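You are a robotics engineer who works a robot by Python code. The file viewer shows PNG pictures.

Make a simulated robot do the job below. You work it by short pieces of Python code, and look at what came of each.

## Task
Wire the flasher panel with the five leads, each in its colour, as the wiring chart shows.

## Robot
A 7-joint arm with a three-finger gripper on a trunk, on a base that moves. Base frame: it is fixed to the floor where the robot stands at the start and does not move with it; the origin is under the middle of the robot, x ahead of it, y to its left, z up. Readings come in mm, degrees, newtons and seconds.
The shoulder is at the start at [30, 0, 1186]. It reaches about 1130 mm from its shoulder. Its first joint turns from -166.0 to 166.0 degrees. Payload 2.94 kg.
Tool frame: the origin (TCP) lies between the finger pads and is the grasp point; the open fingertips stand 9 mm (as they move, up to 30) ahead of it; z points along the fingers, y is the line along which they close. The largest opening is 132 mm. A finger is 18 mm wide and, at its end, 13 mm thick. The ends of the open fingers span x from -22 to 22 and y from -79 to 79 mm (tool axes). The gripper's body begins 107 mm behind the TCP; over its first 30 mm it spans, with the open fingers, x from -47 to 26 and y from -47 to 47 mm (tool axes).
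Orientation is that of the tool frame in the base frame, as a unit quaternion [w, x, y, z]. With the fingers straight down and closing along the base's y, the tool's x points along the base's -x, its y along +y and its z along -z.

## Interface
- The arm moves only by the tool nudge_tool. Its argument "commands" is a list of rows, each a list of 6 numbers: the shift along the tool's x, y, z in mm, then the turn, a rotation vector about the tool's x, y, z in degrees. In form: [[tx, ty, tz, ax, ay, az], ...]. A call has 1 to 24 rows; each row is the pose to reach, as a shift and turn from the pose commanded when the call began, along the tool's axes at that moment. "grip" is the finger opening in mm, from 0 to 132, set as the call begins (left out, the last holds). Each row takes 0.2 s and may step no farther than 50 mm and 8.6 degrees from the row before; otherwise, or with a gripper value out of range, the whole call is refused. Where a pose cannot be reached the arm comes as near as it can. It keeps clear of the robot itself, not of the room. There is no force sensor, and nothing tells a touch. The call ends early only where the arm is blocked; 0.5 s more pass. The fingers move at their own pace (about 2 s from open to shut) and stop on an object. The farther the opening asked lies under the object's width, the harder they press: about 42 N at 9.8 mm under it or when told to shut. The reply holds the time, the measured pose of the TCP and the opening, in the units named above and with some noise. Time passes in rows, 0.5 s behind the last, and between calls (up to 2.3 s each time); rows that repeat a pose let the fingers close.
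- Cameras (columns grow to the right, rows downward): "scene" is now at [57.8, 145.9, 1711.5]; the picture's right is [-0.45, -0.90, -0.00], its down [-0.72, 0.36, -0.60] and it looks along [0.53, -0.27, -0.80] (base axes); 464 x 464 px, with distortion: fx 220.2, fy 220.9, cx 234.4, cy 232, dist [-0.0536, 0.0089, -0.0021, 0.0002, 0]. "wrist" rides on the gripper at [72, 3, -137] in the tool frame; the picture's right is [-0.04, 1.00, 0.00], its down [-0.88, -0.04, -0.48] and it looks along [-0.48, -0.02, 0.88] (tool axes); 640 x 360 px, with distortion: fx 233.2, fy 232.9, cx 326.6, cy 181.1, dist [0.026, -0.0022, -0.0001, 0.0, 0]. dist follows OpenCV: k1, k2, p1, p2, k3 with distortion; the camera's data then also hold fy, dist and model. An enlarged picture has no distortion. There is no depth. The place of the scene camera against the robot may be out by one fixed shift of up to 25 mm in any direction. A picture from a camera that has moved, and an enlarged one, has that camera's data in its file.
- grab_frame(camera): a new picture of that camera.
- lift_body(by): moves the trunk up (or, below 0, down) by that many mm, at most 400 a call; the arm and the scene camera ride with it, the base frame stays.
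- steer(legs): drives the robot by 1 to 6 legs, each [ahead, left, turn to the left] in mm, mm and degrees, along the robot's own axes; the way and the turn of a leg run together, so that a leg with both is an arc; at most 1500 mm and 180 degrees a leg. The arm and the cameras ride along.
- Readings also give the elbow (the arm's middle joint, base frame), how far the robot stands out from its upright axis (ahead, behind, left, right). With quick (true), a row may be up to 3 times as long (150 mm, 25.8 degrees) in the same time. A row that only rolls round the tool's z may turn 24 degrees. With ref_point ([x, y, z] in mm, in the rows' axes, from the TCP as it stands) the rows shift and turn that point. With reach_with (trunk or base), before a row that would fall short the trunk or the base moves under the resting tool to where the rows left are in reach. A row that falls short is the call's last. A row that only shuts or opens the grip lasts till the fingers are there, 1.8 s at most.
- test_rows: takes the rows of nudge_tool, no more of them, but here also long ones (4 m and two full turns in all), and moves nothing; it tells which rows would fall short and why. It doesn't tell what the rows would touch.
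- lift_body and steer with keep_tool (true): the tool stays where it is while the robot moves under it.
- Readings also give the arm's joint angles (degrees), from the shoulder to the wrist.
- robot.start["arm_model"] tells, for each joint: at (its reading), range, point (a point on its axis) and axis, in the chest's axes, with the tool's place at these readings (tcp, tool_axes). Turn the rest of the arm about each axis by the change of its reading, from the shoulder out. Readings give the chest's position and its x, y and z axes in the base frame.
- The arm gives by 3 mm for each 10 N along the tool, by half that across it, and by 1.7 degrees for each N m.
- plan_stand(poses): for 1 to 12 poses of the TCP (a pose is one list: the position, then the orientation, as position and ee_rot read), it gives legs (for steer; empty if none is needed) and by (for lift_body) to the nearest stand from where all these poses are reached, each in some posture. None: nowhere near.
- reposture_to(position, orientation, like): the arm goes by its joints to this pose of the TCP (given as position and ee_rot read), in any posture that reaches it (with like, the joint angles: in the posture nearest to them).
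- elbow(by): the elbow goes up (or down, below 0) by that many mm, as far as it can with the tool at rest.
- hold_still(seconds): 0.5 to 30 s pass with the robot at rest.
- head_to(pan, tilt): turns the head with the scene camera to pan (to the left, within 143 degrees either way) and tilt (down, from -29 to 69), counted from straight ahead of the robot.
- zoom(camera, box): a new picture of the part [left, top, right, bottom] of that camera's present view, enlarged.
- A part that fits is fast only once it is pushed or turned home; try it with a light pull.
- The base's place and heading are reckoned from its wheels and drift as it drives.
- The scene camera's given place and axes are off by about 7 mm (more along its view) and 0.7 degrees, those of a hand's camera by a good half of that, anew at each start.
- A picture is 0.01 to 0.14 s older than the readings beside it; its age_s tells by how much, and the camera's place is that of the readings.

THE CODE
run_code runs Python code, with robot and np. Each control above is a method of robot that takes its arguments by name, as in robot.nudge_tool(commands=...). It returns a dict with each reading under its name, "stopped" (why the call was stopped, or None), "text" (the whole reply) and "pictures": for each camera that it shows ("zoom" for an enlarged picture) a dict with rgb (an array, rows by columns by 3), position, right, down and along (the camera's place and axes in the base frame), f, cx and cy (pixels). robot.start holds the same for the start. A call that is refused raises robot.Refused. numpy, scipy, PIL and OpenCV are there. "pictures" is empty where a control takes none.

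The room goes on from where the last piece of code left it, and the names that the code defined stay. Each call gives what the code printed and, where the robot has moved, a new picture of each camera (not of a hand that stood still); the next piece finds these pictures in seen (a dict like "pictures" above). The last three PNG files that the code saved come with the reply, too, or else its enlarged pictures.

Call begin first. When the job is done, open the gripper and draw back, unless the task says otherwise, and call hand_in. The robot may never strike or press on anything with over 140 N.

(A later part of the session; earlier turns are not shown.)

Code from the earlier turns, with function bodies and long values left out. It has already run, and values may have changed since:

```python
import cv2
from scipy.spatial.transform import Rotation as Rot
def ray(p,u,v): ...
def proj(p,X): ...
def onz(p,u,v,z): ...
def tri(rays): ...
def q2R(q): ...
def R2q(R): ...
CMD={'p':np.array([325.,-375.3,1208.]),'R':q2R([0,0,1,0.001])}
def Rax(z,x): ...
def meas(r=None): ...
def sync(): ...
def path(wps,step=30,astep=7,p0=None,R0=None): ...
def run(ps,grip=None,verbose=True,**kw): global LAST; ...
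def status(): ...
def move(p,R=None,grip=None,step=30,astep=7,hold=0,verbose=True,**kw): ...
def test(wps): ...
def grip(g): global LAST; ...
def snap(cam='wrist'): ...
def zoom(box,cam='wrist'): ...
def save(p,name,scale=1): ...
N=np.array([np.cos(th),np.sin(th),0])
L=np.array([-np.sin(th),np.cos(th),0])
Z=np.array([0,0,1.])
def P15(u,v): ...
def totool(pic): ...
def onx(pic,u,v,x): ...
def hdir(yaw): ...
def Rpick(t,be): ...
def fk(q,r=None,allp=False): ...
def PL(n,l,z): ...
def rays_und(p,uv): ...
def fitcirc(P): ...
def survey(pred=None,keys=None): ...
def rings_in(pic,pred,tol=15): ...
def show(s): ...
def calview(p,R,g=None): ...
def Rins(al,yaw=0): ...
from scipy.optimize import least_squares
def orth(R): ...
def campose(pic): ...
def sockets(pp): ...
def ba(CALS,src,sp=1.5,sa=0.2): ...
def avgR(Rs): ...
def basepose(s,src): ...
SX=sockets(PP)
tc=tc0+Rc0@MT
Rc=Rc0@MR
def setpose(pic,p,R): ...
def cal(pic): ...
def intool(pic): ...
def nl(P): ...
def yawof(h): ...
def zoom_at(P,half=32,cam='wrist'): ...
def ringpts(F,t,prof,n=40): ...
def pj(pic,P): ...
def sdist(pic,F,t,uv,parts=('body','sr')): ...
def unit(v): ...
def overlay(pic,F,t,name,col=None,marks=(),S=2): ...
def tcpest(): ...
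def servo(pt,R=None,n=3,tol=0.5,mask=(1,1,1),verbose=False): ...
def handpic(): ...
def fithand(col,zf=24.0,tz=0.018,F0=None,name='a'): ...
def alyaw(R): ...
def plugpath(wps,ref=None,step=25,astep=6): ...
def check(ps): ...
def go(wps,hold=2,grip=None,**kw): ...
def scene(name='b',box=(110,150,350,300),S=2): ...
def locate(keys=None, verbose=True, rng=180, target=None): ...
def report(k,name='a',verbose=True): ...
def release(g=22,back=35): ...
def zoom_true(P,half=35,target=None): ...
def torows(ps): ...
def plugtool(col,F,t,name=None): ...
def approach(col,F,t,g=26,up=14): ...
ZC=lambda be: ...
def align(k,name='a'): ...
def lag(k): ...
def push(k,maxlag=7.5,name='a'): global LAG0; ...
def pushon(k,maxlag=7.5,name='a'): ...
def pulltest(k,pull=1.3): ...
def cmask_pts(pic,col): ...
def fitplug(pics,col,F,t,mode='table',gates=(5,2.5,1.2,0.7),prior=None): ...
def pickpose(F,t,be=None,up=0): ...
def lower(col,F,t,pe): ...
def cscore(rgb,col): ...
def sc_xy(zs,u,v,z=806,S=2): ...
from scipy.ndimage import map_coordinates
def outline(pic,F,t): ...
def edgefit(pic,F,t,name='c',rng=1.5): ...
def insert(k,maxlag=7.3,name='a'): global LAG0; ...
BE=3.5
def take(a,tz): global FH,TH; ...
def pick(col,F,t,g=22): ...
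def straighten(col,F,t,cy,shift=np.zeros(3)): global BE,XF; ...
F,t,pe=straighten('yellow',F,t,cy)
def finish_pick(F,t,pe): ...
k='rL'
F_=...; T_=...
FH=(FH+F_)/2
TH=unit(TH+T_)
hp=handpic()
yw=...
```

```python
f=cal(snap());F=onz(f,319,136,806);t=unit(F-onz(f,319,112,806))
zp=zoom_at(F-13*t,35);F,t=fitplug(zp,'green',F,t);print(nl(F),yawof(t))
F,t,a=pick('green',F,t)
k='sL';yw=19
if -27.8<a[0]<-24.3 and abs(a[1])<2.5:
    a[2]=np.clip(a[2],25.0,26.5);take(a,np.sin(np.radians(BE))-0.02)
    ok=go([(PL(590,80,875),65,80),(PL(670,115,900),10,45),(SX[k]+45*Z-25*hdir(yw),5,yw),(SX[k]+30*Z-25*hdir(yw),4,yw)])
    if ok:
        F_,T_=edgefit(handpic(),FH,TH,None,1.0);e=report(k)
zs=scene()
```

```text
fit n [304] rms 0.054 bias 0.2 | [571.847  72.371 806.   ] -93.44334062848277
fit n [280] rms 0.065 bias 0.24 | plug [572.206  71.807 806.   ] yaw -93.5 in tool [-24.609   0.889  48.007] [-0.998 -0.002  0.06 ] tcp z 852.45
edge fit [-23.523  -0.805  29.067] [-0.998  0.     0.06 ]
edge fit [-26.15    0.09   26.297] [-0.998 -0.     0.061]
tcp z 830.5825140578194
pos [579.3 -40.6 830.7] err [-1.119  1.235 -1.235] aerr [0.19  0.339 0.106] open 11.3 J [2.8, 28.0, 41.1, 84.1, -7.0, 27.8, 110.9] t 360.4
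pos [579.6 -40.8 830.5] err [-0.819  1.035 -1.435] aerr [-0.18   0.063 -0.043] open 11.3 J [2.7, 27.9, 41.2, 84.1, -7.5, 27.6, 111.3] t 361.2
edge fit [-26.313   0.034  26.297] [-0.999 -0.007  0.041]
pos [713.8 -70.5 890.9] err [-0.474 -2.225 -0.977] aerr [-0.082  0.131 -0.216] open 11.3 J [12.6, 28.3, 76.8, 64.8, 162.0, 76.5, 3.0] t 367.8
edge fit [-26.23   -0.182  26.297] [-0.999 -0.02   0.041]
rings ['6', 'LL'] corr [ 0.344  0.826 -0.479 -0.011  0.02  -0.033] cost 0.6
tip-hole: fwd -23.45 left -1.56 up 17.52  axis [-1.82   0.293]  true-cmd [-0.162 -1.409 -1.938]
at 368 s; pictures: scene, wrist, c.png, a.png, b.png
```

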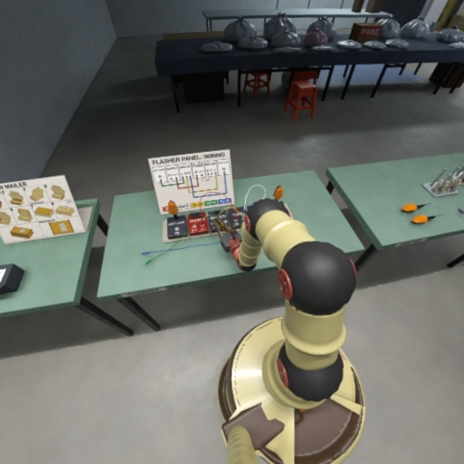

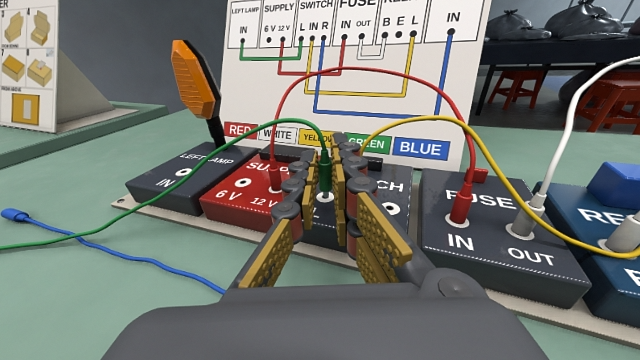

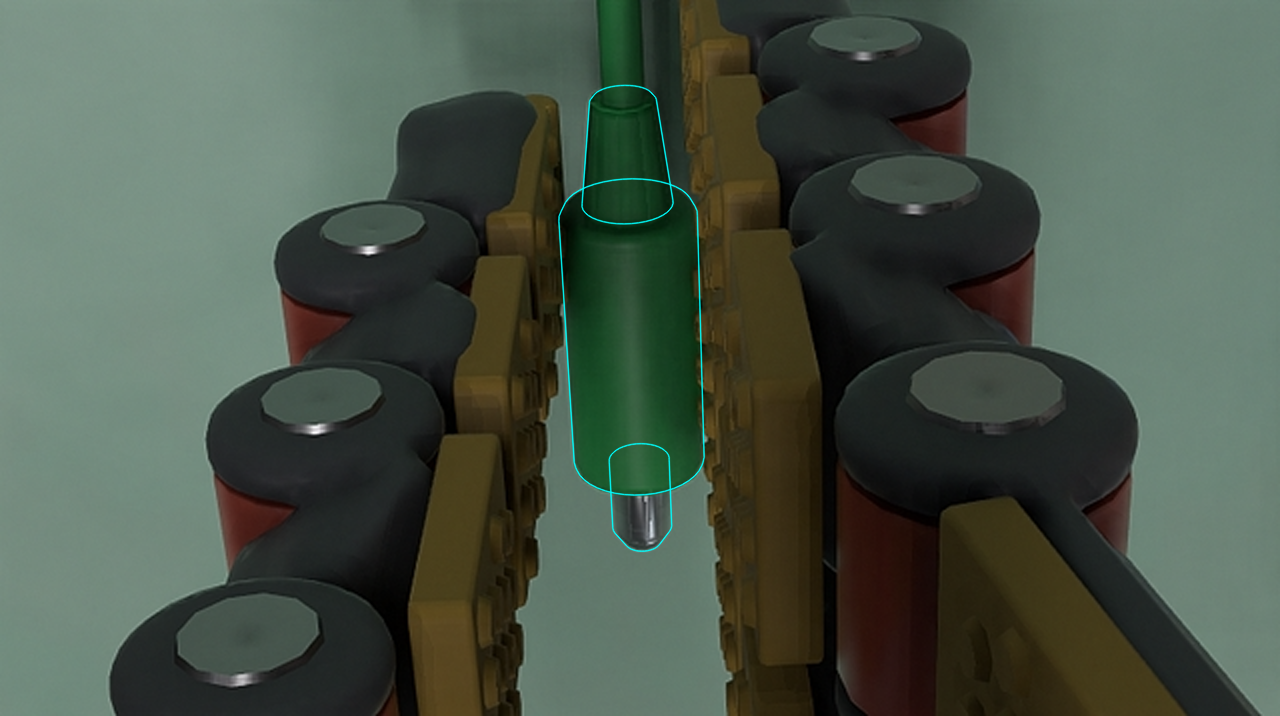

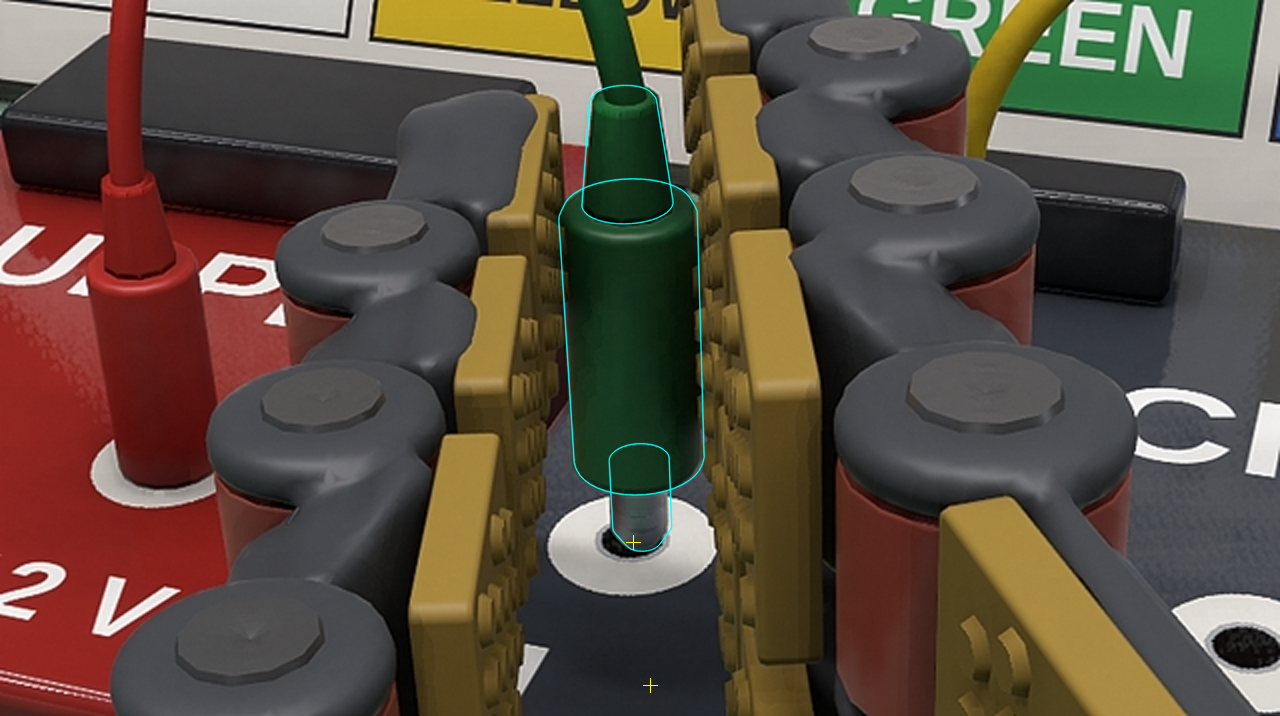

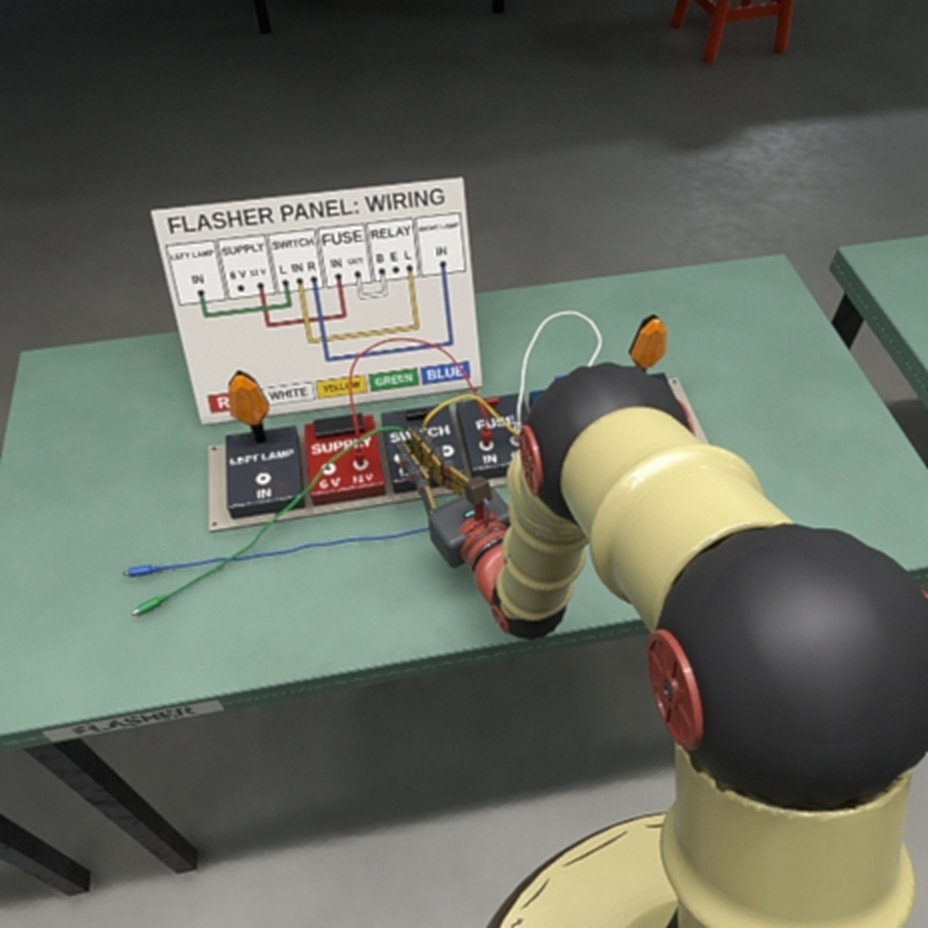

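```python
locate_old=locate
def ring_edges(pic,C,win):
    g=cv2.GaussianBlur(pic['rgb'].min(2).astype(np.float32),(0,0),0.8)
    ph=np.arange(72)*2*np.pi/72;rr=np.arange(9-win-0.8,9+win+0.81,0.1)
    D=np.c_[np.cos(ph),np.sin(ph),0*ph];P=C+D[:,None,:]*rr[None,:,None]
    uv=pj(pic,P);v=map_coordinates(g,[uv[...,1],uv[...,0]],order=1,cval=np.nan)
    out=[]
    for i in range(72):
        p=v[i]
        if np.isnan(p).any(): continue
        d=p[:-12]-p[12:];j=np.argmax(d);hi,lo=p[j],p[j+12]
        if hi-lo<35 or hi<85 or hi<1.45*lo: continue
        seg=p[j:j+13];m=(hi+lo)/2;c=np.where((seg[:-1]>=m)&(seg[1:]<m))[0]
        if len(c)!=1: continue
        c=c[0];r=rr[j+c]+0.1*(seg[c]-m)/(seg[c]-seg[c+1])
        if abs(r-9)>win: continue
        u=pj(pic,C+D[i]*r);out.append([(u[0]-pic['cx'])/pic['f'],(u[1]-pic['cy'])/pic['f'],1])
    return np.array(out).reshape(-1,3)
def locate(keys=None,verbose=True,rng=250,target=None):
    full=cal(snap());p,R=campose(full);Zs={}
    for k,P in SX.items():
        if target and np.linalg.norm(P-SX[target])>rng: continue
        dep=(P-p)@full['along']
        if dep<30: continue
        u=proj(full,P)
        if not(15<u[0]<625 and 10<u[1]<290): continue
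        w=max(54,233*36/dep);h=w*9/16
        u0=np.clip(u[0],w,640-w);v0=np.clip(u[1],h,360-h)
        Zs[k]=zoom([u0-w,v0-h,u0+w,v0+h])
    x=np.zeros(6)
    def pose(x): return p+x[:3],Rot.from_rotvec(np.radians(x[3:])).as_matrix()@R
    for win,fs in ((2.6,0.5),(1.0,0.15),(0.5,0.06)):
        E={k:ring_edges(setpose(z,*pose(x)),SX[k],win) for k,z in Zs.items()};E={k:e for k,e in E.items() if len(e)>=12}
        def f(x):
            p2,R2=pose(x);o=[]
            for k,e in E.items():
                D=e@R2.T;Q=p2+D*((SX[k][2]-p2[2])/D[:,2])[:,None]
                o.append(np.linalg.norm(Q-SX[k],axis=1)-8.97)
            o=np.concatenate(o)/fs;o=np.sign(o)*np.sqrt(np.log1p(o*o))*0.6
            return np.r_[o,x[:3]/1.0,x[3:]/0.12]
        r=least_squares(f,x);x=r.x
    p2,R2=pose(x);Rt=R2@Rc.T;pt=p2-Rt@tc
    if verbose: print('rings',{k:len(e) for k,e in E.items()},'corr',x,'cost',round(r.cost,1))
    return pt,Rt
for fn in (locate_old,locate):
    pt,Rt=fn(target='sL');print(pt+Rt@FH-SX['sL'])
FH=(FH+F_)/2;TH=unit(TH+T_);yw=20.5
go([(SX[k]+26*Z-3*hdir(yw),4,yw)],ref=FH,step=8)
for fn in (locate_old,locate):
    pt,Rt=fn(target='sL');print(pt+Rt@FH-SX['sL'])
e=report(k)
```

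```text
rings ['6', 'LL'] corr [ 0.346  0.828 -0.48  -0.011  0.02  -0.033] cost 0.6
[-22.944  -3.553  26.518]
rings {'rB': 32, 'fO': 56, 'fI': 54, 'sR': 46, 'sL': 64, '12': 34, '6': 72, 'LL': 65} corr [1.49  0.075 0.787 0.128 0.424 0.049] cost 73.5
[-22.643  -3.787  26.652]
pos [734.5 -68.  886.6] err [ 0.424 -0.663 -2.706] aerr [-0.115  0.296 -0.007] open 11.3 J [12.7, 30.7, 74.9, 62.3, 160.2, 74.7, 4.0] t 369.1
rings ['sL', '6', 'LL'] corr [-0.23   0.352  0.61   0.026 -0.02  -0.064] cost 0.7
[-3.37  -1.6   23.904]
rings {'fO': 55, 'fI': 55, 'sR': 34, 'sL': 66, '12': 45, '6': 72, 'LL': 72} corr [ 1.125  0.086  1.485  0.173  0.396 -0.051] cost 69.6
[-2.859 -1.529 23.635]
rings {'fO': 56, 'fI': 55, 'sR': 34, 'sL': 66, '12': 45, '6': 72, 'LL': 72} corr [ 1.131  0.083  1.492  0.174  0.398 -0.051] cost 70.5
tip-hole: fwd -3.37 left -1.06 up 14.64  axis [-2.292  0.893]  true-cmd [ 0.442 -1.196 -2.094]
at 369 s; pictures: scene, wrist, a.png
```

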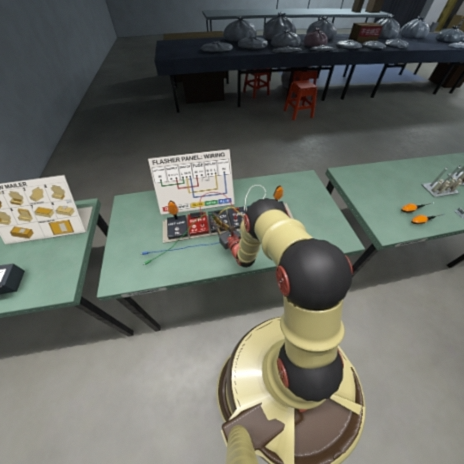

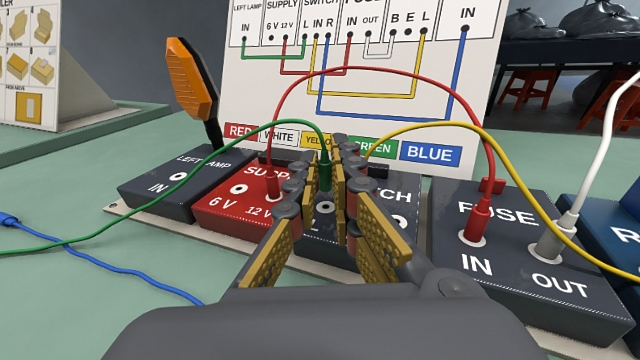

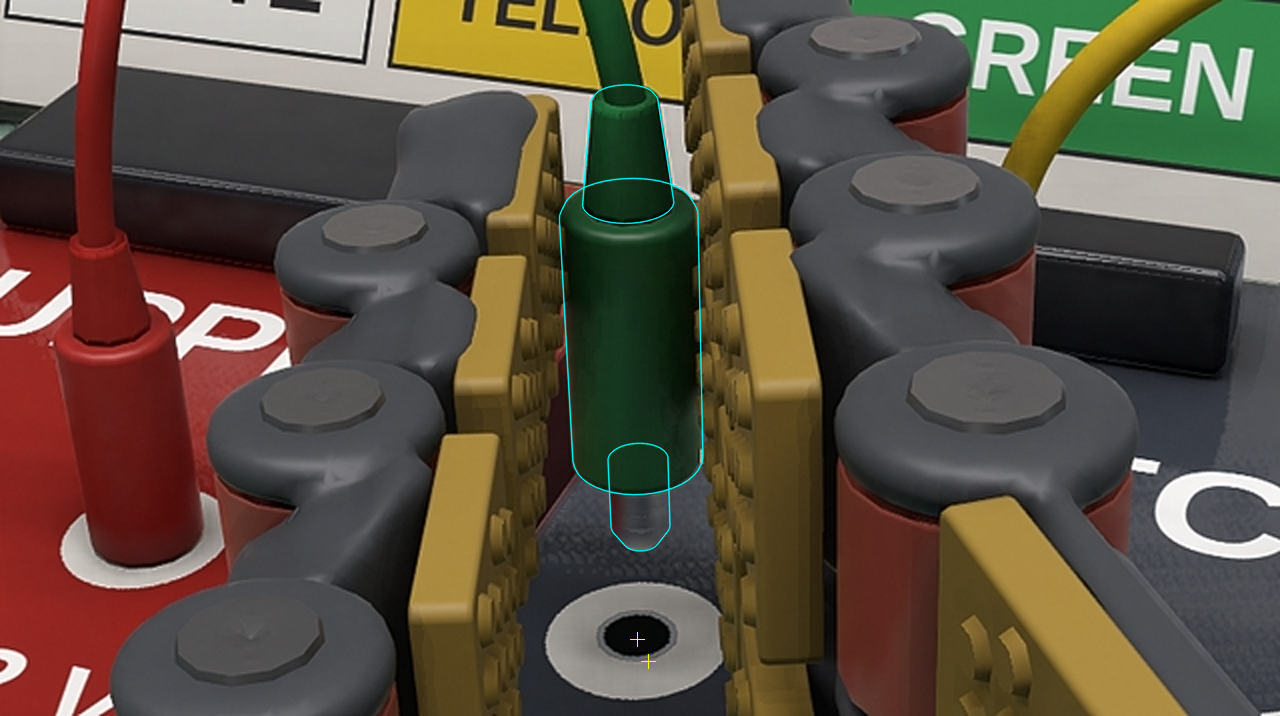

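```python
def locate(keys=None,verbose=True,rng=250,target=None):
    full=cal(snap());p,R=campose(full);Zs={}
    for k,P in SX.items():
        if target and np.linalg.norm(P-SX[target])>rng: continue
        dep=(P-p)@full['along']
        if dep<30: continue
        u=proj(full,P)
        if not(15<u[0]<625 and 10<u[1]<290): continue
        w=max(54,233*36/dep);h=w*9/16
        u0=np.clip(u[0],w,640-w);v0=np.clip(u[1],h,360-h)
        Zs[k]=zoom([u0-w,v0-h,u0+w,v0+h])
    x=np.zeros(6)
    def pose(x): return p+x[:3],Rot.from_rotvec(np.radians(x[3:])).as_matrix()@R
    for win,fs in ((2.6,0.5),(1.0,0.2),(0.5,0.1)):
        E={k:ring_edges(setpose(z,*pose(x)),SX[k],win) for k,z in Zs.items()};E={k:e for k,e in E.items() if len(e)>=12}
        def f(x):
            p2,R2=pose(x);o=[]
            for k,e in E.items():
                D=e@R2.T;Q=p2+D*((SX[k][2]-p2[2])/D[:,2])[:,None]
                o.append(np.linalg.norm(Q-SX[k],axis=1)-8.97)
            o=np.concatenate(o)/fs;o=np.sign(o)*np.sqrt(np.log1p(o*o))*0.5
            return np.r_[o,x[:3]/1.0,x[3:]@N/0.1,x[3:]@L/0.02,x[5]/0.1]
        r=least_squares(f,x);x=r.x
    p2,R2=pose(x);Rt=R2@Rc.T;pt=p2-Rt@tc
    if verbose: print('rings',{k:len(e) for k,e in E.items()},'corr',x,'cost',round(r.cost,1))
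    return pt,Rt
pt,Rt=locate(target='sL');print(pt+Rt@FH-SX['sL'])
e=align(k,'b')
pt,Rt=locate_old(target='sL');print(pt+Rt@(FH+9*TH)-SX['sL'],e)
if np.hypot(*e[:2])<0.8: res=insert(k)
```

```text
rings {'fO': 56, 'fI': 55, 'sR': 34, 'sL': 66, '12': 45, '6': 72, 'LL': 72} corr [ 0.173  0.352  0.372  0.059 -0.002 -0.045] cost 35.5
[-3.009 -1.476 23.629]
tip-hole: fwd -3.46 left -1.01 up 14.63  axis [-1.907  0.734]  true-cmd [ 0.093 -1.087 -2.261]
tip-hole: fwd 0.50 left -0.85 up 4.76  axis [-1.753  0.686]  true-cmd [ 0.584 -1.844 -1.566]
tip-hole: fwd -0.40 left 0.33 up 2.89  axis [-1.779  0.675]  true-cmd [ 0.077 -1.438 -1.467]
tip-hole: fwd 0.37 left 0.03 up 2.23  axis [-1.804  0.685]  true-cmd [ 0.525 -1.419 -1.229]
tip-hole: fwd -0.05 left -0.52 up 1.30  axis [-1.843  0.711]  true-cmd [ 0.507 -1.967 -1.51 ]
tip-hole: fwd 0.27 left 0.35 up 1.61  axis [-1.854  0.713]  true-cmd [ 0.745 -1.502 -1.197]
tip-hole: fwd 0.27 left 0.35 up 1.61  axis [-1.853  0.713]  true-cmd [ 0.744 -1.503 -1.197]
rings ['sR', '6', 'LL'] corr [ 0.362  0.738  0.152 -0.018 -0.007 -0.003] cost 0.4
[0.318 0.475 1.506] [0.232 0.383 1.611]
mouth depth -1.15 lag 1.05 fwd -0.13 left -0.10
depth -2.91 lag 2.30 side 0.18
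depth -3.85 lag 4.35 side 0.17
depth -8.02 lag 3.18 side 0.22
depth -8.68 lag 5.52 side 0.17
depth -8.73 lag 7.55 side 0.11
tip-hole: fwd -0.11 left -0.02 up -8.73  axis [-0.842  0.561]  true-cmd [-0.251 -1.901  5.922]
at 376 s; pictures: scene, wrist, b.png, a.png
```

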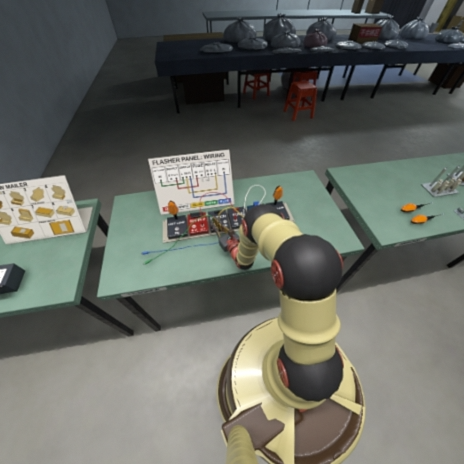

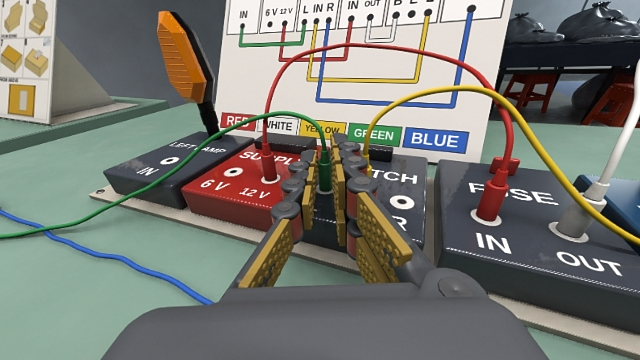

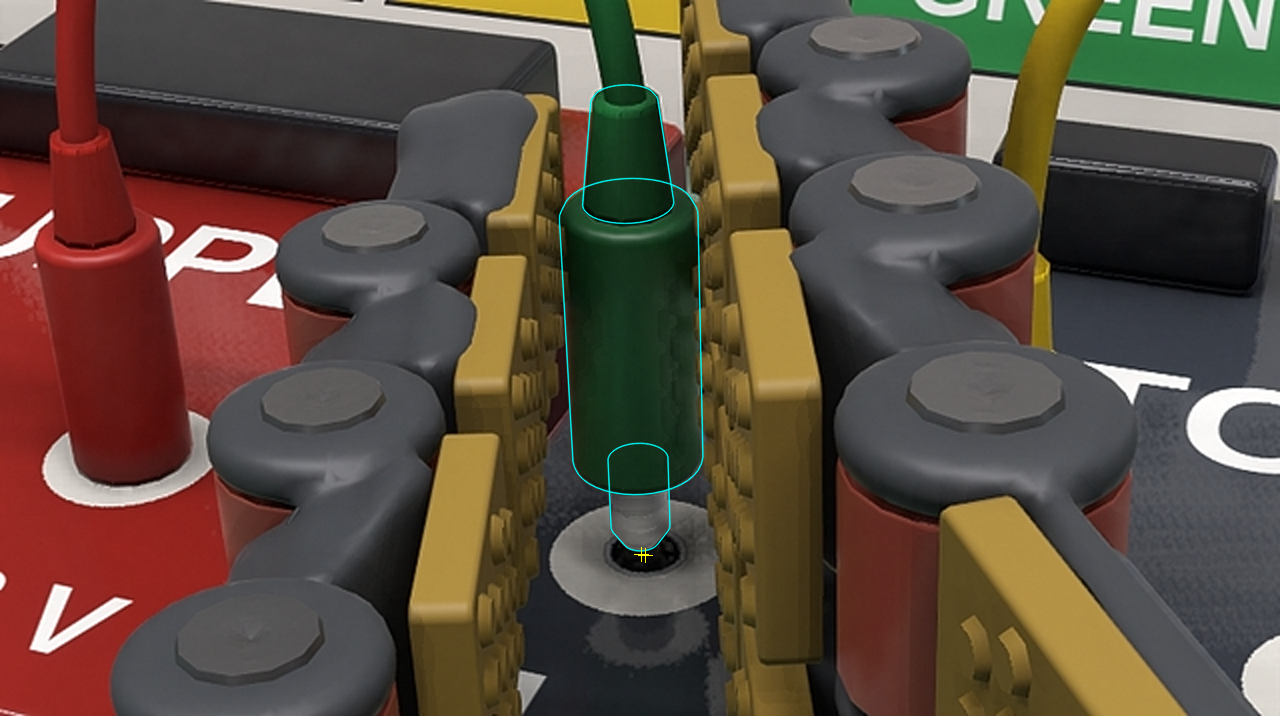

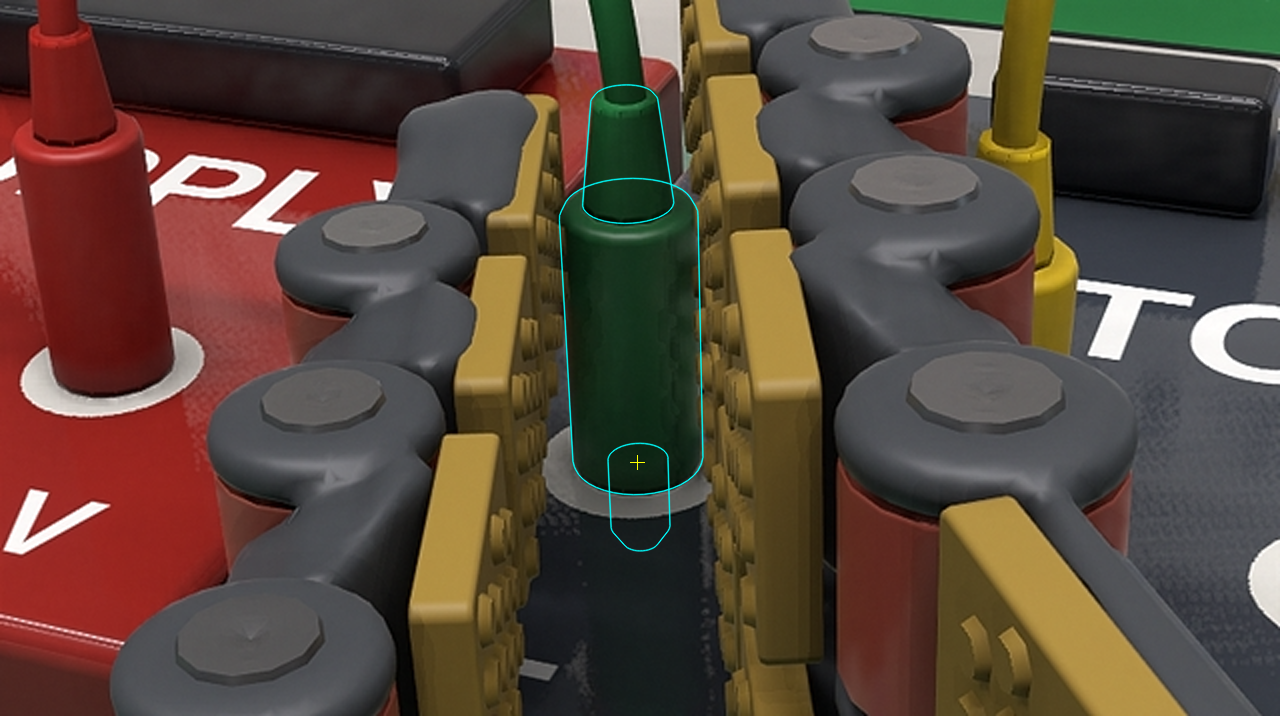

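```python
if pulltest(k)<0.5:
    release(17)
    go([(PL(660,80,900),10,24),(PL(590,80,930),45,55),(PL(560,150,940),90,110)],hold=1)
    zs=scene('c')
    go([(PL(550,300,930),90,200),(PL(595,450,880),92,290)],grip=28)
zs=scene()
```

```text
pull: depth -8.73 -> -8.62 lag -1.19
pos [739.  -66.4 863.1] err [ 2.06  -1.273 -1.259] aerr [-0.111  0.134 -0.168] open 17.4 J [12.4, 35.2, 74.2, 59.3, 160.7, 75.4, 3.6] t 378.8
pos [701.6 -70.4 873.5] err [-0.565 -1.311 -2.359] aerr [-0.204  0.291 -0.247] open 17.4 J [14.0, 30.6, 76.9, 64.2, 159.3, 78.4, 2.8] t 381.3
pos [579.4  33.6 963. ] err [ 2.359 -1.331 -1.   ] aerr [-0.085  0.077 -0.162] open 17.4 J [-3.4, 19.8, 27.6, 96.8, -0.1, 35.6, 87.5] t 387.7
pos [689.9 266.5 902.3] err [ 1.01  -0.509 -0.813] aerr [-0.455 -0.05   0.162] open 27.7 J [-21.4, 44.1, 20.9, 68.8, 2.2, 45.6, -76.3] t 395.0
at 395 s; pictures: scene, wrist, c.png, b.png
```

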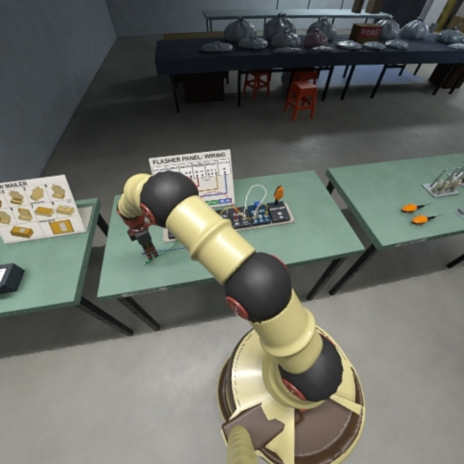

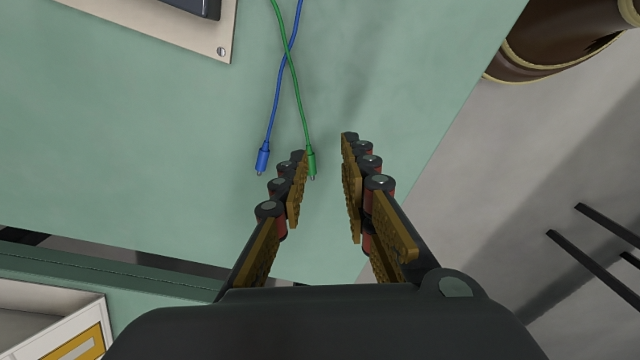

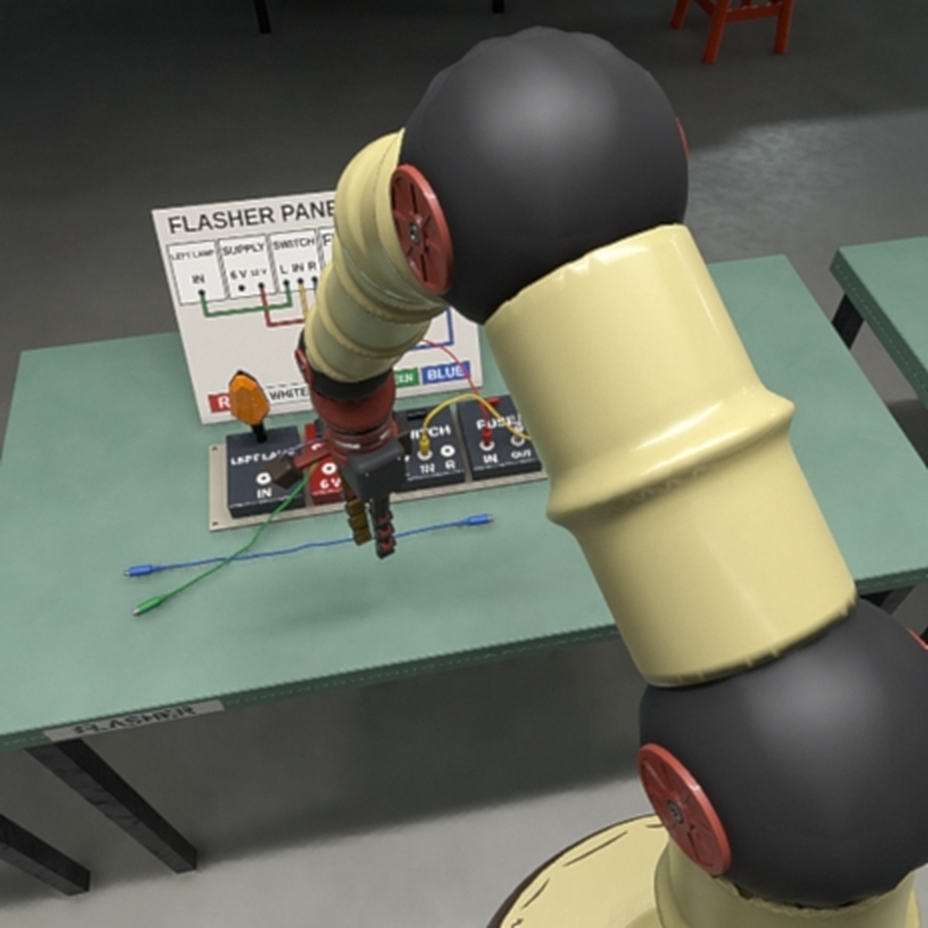

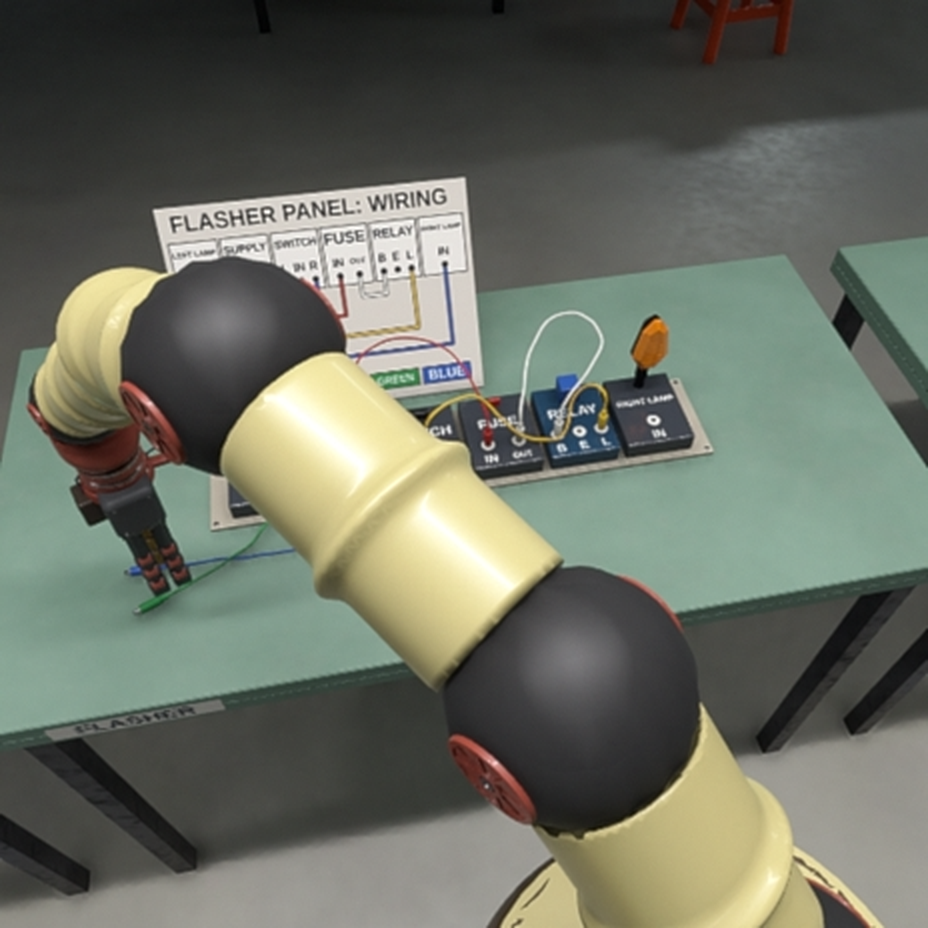

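```python
f=cal(snap());F=onz(f,312,173,806);t=unit(F-onz(f,308,151,806))
p,R=pickpose(F,t,up=50);move(p,R,hold=1,verbose=False)
zp=zoom_at(F-13*t,35);F,t=fitplug(zp,'green',F,t,gates=(8,5,2.5,1.2,.7));print(nl(F),yawof(t))
F,t,a=pick('green',F,t)
k='LL';yw=-5
if -27.8<a[0]<-24.3 and abs(a[1])<2.5:
    a[2]=np.clip(a[2],25.0,26.5);take(a,np.sin(np.radians(BE))-0.02)
    ok=go([(PL(630,410,870),70,-60),(PL(690,335,895),35,-35),(SX[k]+50*Z-30*hdir(yw),10,yw),(SX[k]+30*Z-2*hdir(yw),4,yw)])
    if ok:
        F_,T_=edgefit(handpic(),FH,TH,None,1.0);e=report(k)
zs=scene()
```

```text
fit n [287] rms 0.07 bias 0.26 | [603.966 477.62  806.   ] 112.14462439708608
fit n [279] rms 0.089 bias 0.3 | plug [603.92 478.2  806.  ] yaw 112.2 in tool [-25.491  -0.321  46.541] [-0.998 -0.001  0.061] tcp z 850.9
edge fit [-25.059   0.075  30.501] [-0.997  0.037  0.061]
edge fit [-24.504   1.066  25.134] [-0.998 -0.002  0.061]
tcp z 829.4877229581432
pos [705.1 292.1 829.2] err [-0.038 -0.463 -2.186] aerr [-0.092  0.065  0.115] open 12.3 J [-22.0, 53.6, 20.5, 61.4, 4.9, 43.6, -79.8] t 399.8
pos [707.3 291.2 829. ] err [ 2.162 -1.363 -2.386] aerr [-0.179  0.14   0.118] open 11.5 J [-22.0, 53.7, 20.3, 61.3, 4.9, 43.9, -79.7] t 400.8
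edge fit [-25.474  -0.068  25.134] [-0.999 -0.012  0.041]
pos [786.9 125.1 888.6] err [-0.011 -0.253 -3.277] aerr [-0.161  0.135 -0.211] open 11.5 J [-22.8, 48.5, 47.8, 67.2, -136.1, 74.0, -11.4] t 407.4
edge fit [-25.382  -0.26   25.134] [-0.999 -0.019  0.041]
rings {'sI': 55, 'sL': 56, '12': 55, '6': 72, 'LL': 65} corr [ 0.007  0.519 -0.756 -0.027  0.015  0.001] cost 25.3
tip-hole: fwd -0.44 left -0.60 up 16.65  axis [-1.707  0.463]  true-cmd [ 0.53  -0.775 -3.777]
at 407 s; pictures: scene, wrist, c.png, a.png, b.png
```

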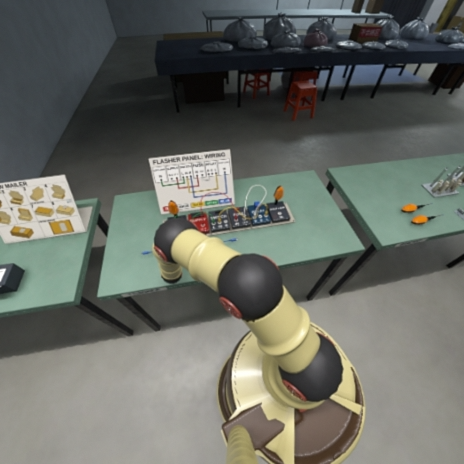

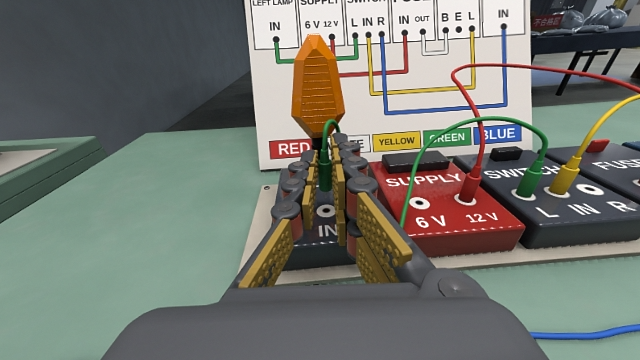

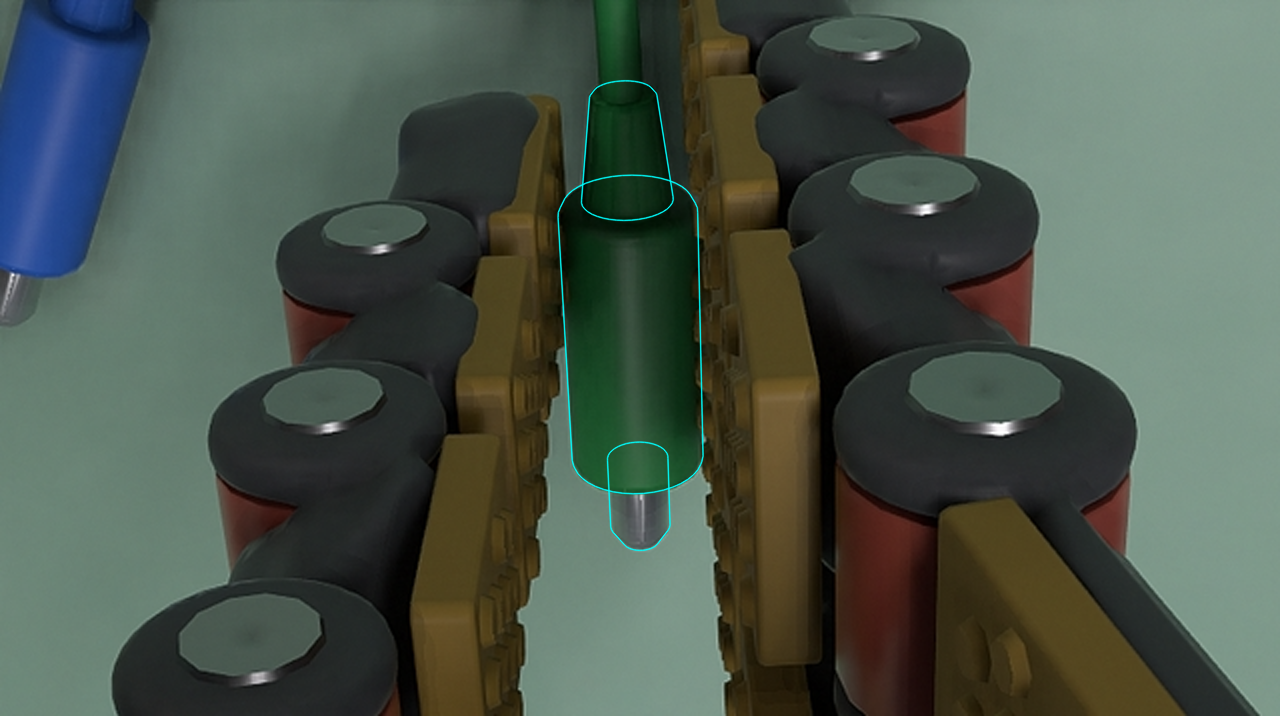

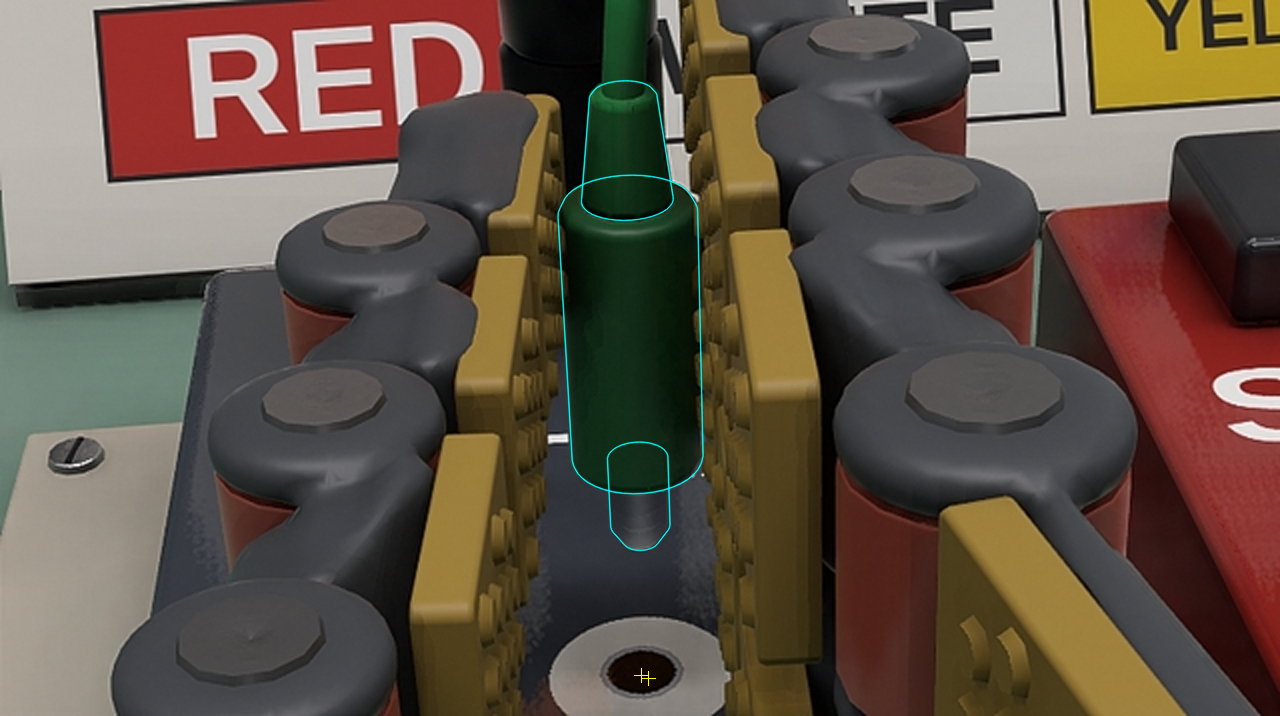

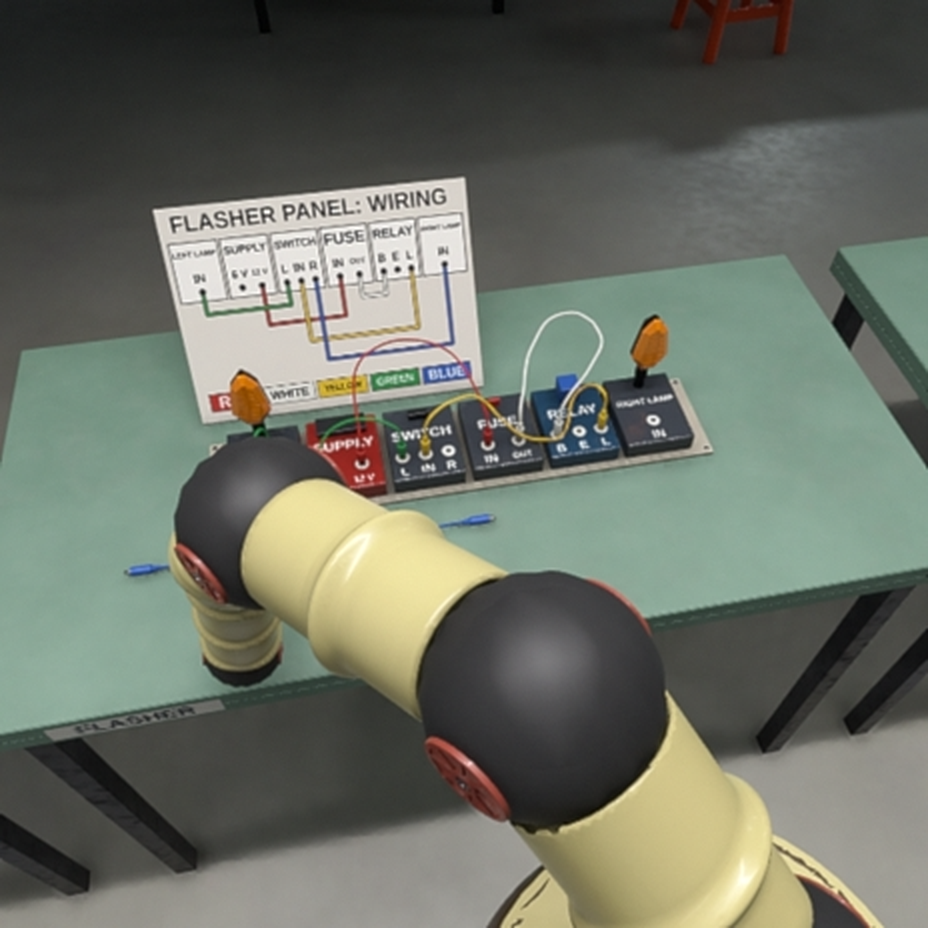

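```python
FH=(FH+F_)/2;TH=unit(TH+T_)
e=align(k,'b')
if np.hypot(*e[:2])<0.8: res=insert(k)
```

```text
tip-hole: fwd -0.44 left -0.47 up 16.70  axis [-1.707  0.686]  true-cmd [ 0.529 -0.775 -3.778]
tip-hole: fwd -0.02 left -0.69 up 4.73  axis [-1.785  0.694]  true-cmd [ 0.329 -1.443 -3.013]
tip-hole: fwd 0.64 left 0.51 up 3.69  axis [-1.751  0.693]  true-cmd [ 1.123 -1.057 -2.134]
tip-hole: fwd -0.66 left -0.03 up 1.67  axis [-1.797  0.708]  true-cmd [ 0.398 -0.93  -2.445]
tip-hole: fwd -0.22 left 0.28 up 1.74  axis [-1.764  0.713]  true-cmd [ 0.351 -0.631 -2.314]
tip-hole: fwd -0.28 left 0.20 up 1.67  axis [-1.768  0.712]  true-cmd [ 0.171 -0.4   -2.137]
tip-hole: fwd -0.28 left 0.20 up 1.68  axis [-1.768  0.713]  true-cmd [ 0.171 -0.402 -2.136]
mouth depth -0.75 lag 1.45 fwd 0.05 left -0.11
wiggle depth -1.09 fwd -0.01 left -0.10
depth -2.92 lag 2.28 side 0.11
depth -3.89 lag 4.32 side 0.12
depth -7.39 lag 3.82 side 0.13
depth -8.91 lag 5.29 side 0.15
depth -9.07 lag 7.44 side 0.43
tip-hole: fwd 0.42 left -0.11 up -9.07  axis [-0.916  0.552]  true-cmd [ 0.608 -0.751  4.962]
at 415 s; pictures: scene, wrist, b.png, a.png
```

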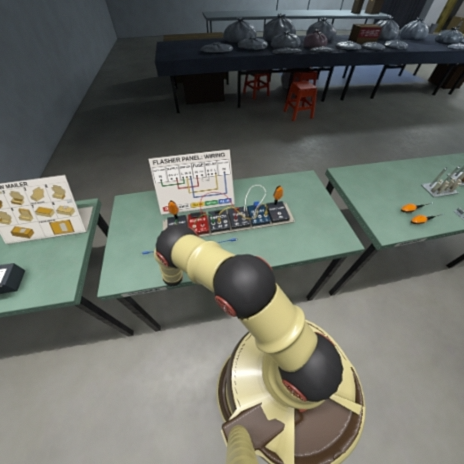

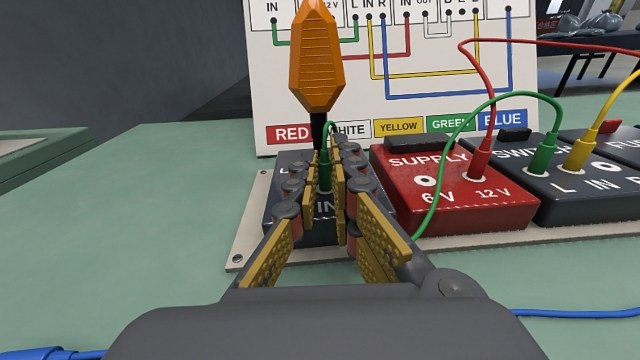

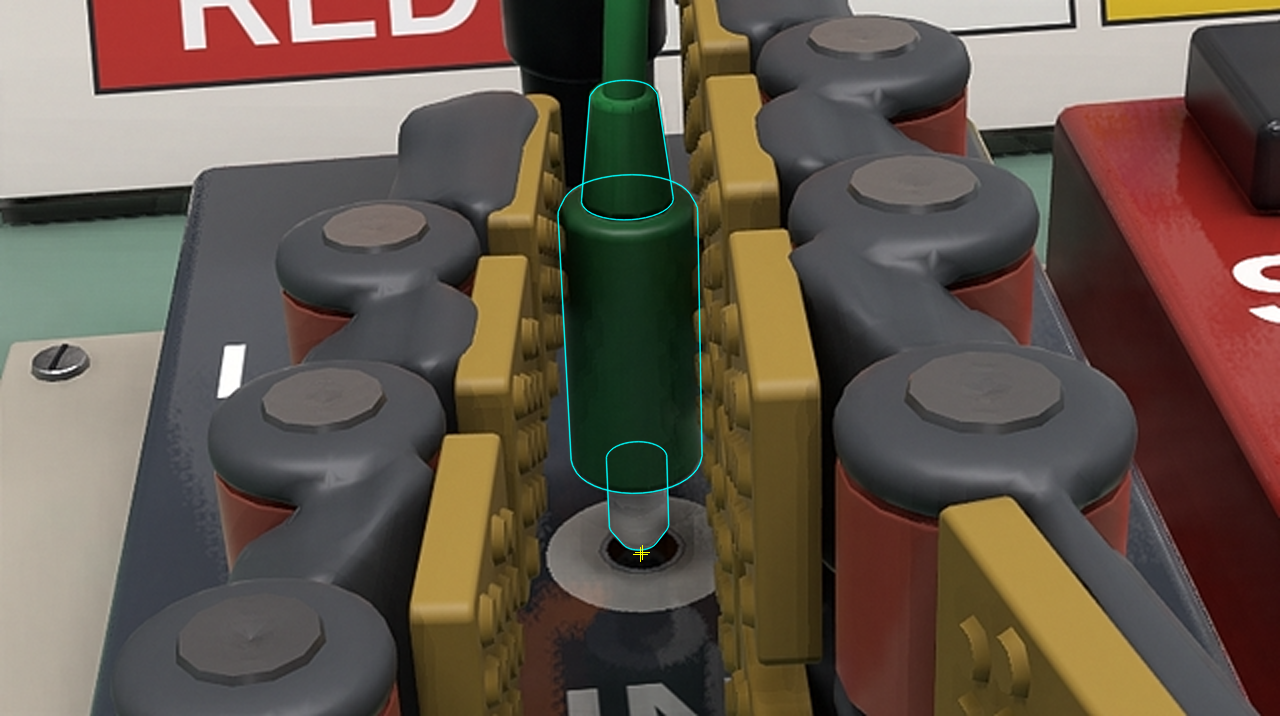

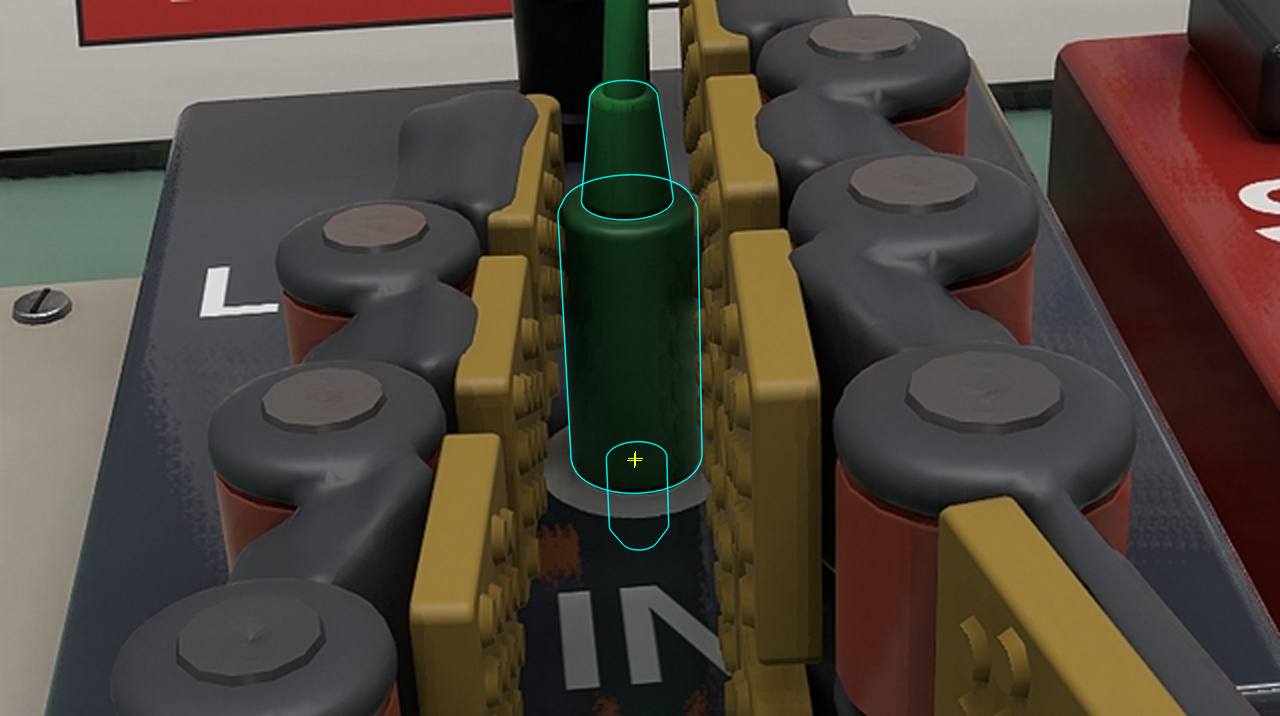

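```python
if pulltest(k)<0.5:
    release(20)
    zs=scene('c')
    go([(PL(670,330,880),8,-10),(PL(610,330,930),30,-45),(PL(570,250,950),90,-100),(PL(590,100,930),90,-190),(PL(648,23,870),93.5,-270)],grip=28)
zs=scene()
```

```text
pull: depth -9.07 -> -8.76 lag -1.00
pos [787.8 124.  863.3] err [ 0.445 -1.719 -0.693] aerr [-0.369 -0.158 -0.048] open 20.5 J [-22.7, 52.4, 47.4, 64.4, -136.4, 74.8, -10.9] t 418.7
pos [754.4 136.7 873.8] err [ 0.138 -0.414 -1.693] aerr [-0.265 -0.011 -0.129] open 20.5 J [-25.3, 48.4, 49.7, 68.6, -134.2, 77.0, -9.4] t 420.6
pos [ 641.4 -109.   892.5] err [ 0.693 -0.185  0.071] aerr [-0.175 -0.007 -0.218] open 28.4 J [8.6, 29.7, 34.8, 77.9, -6.2, 37.7, 100.3] t 433.1
at 433 s; pictures: scene, wrist, c.png, b.png
```

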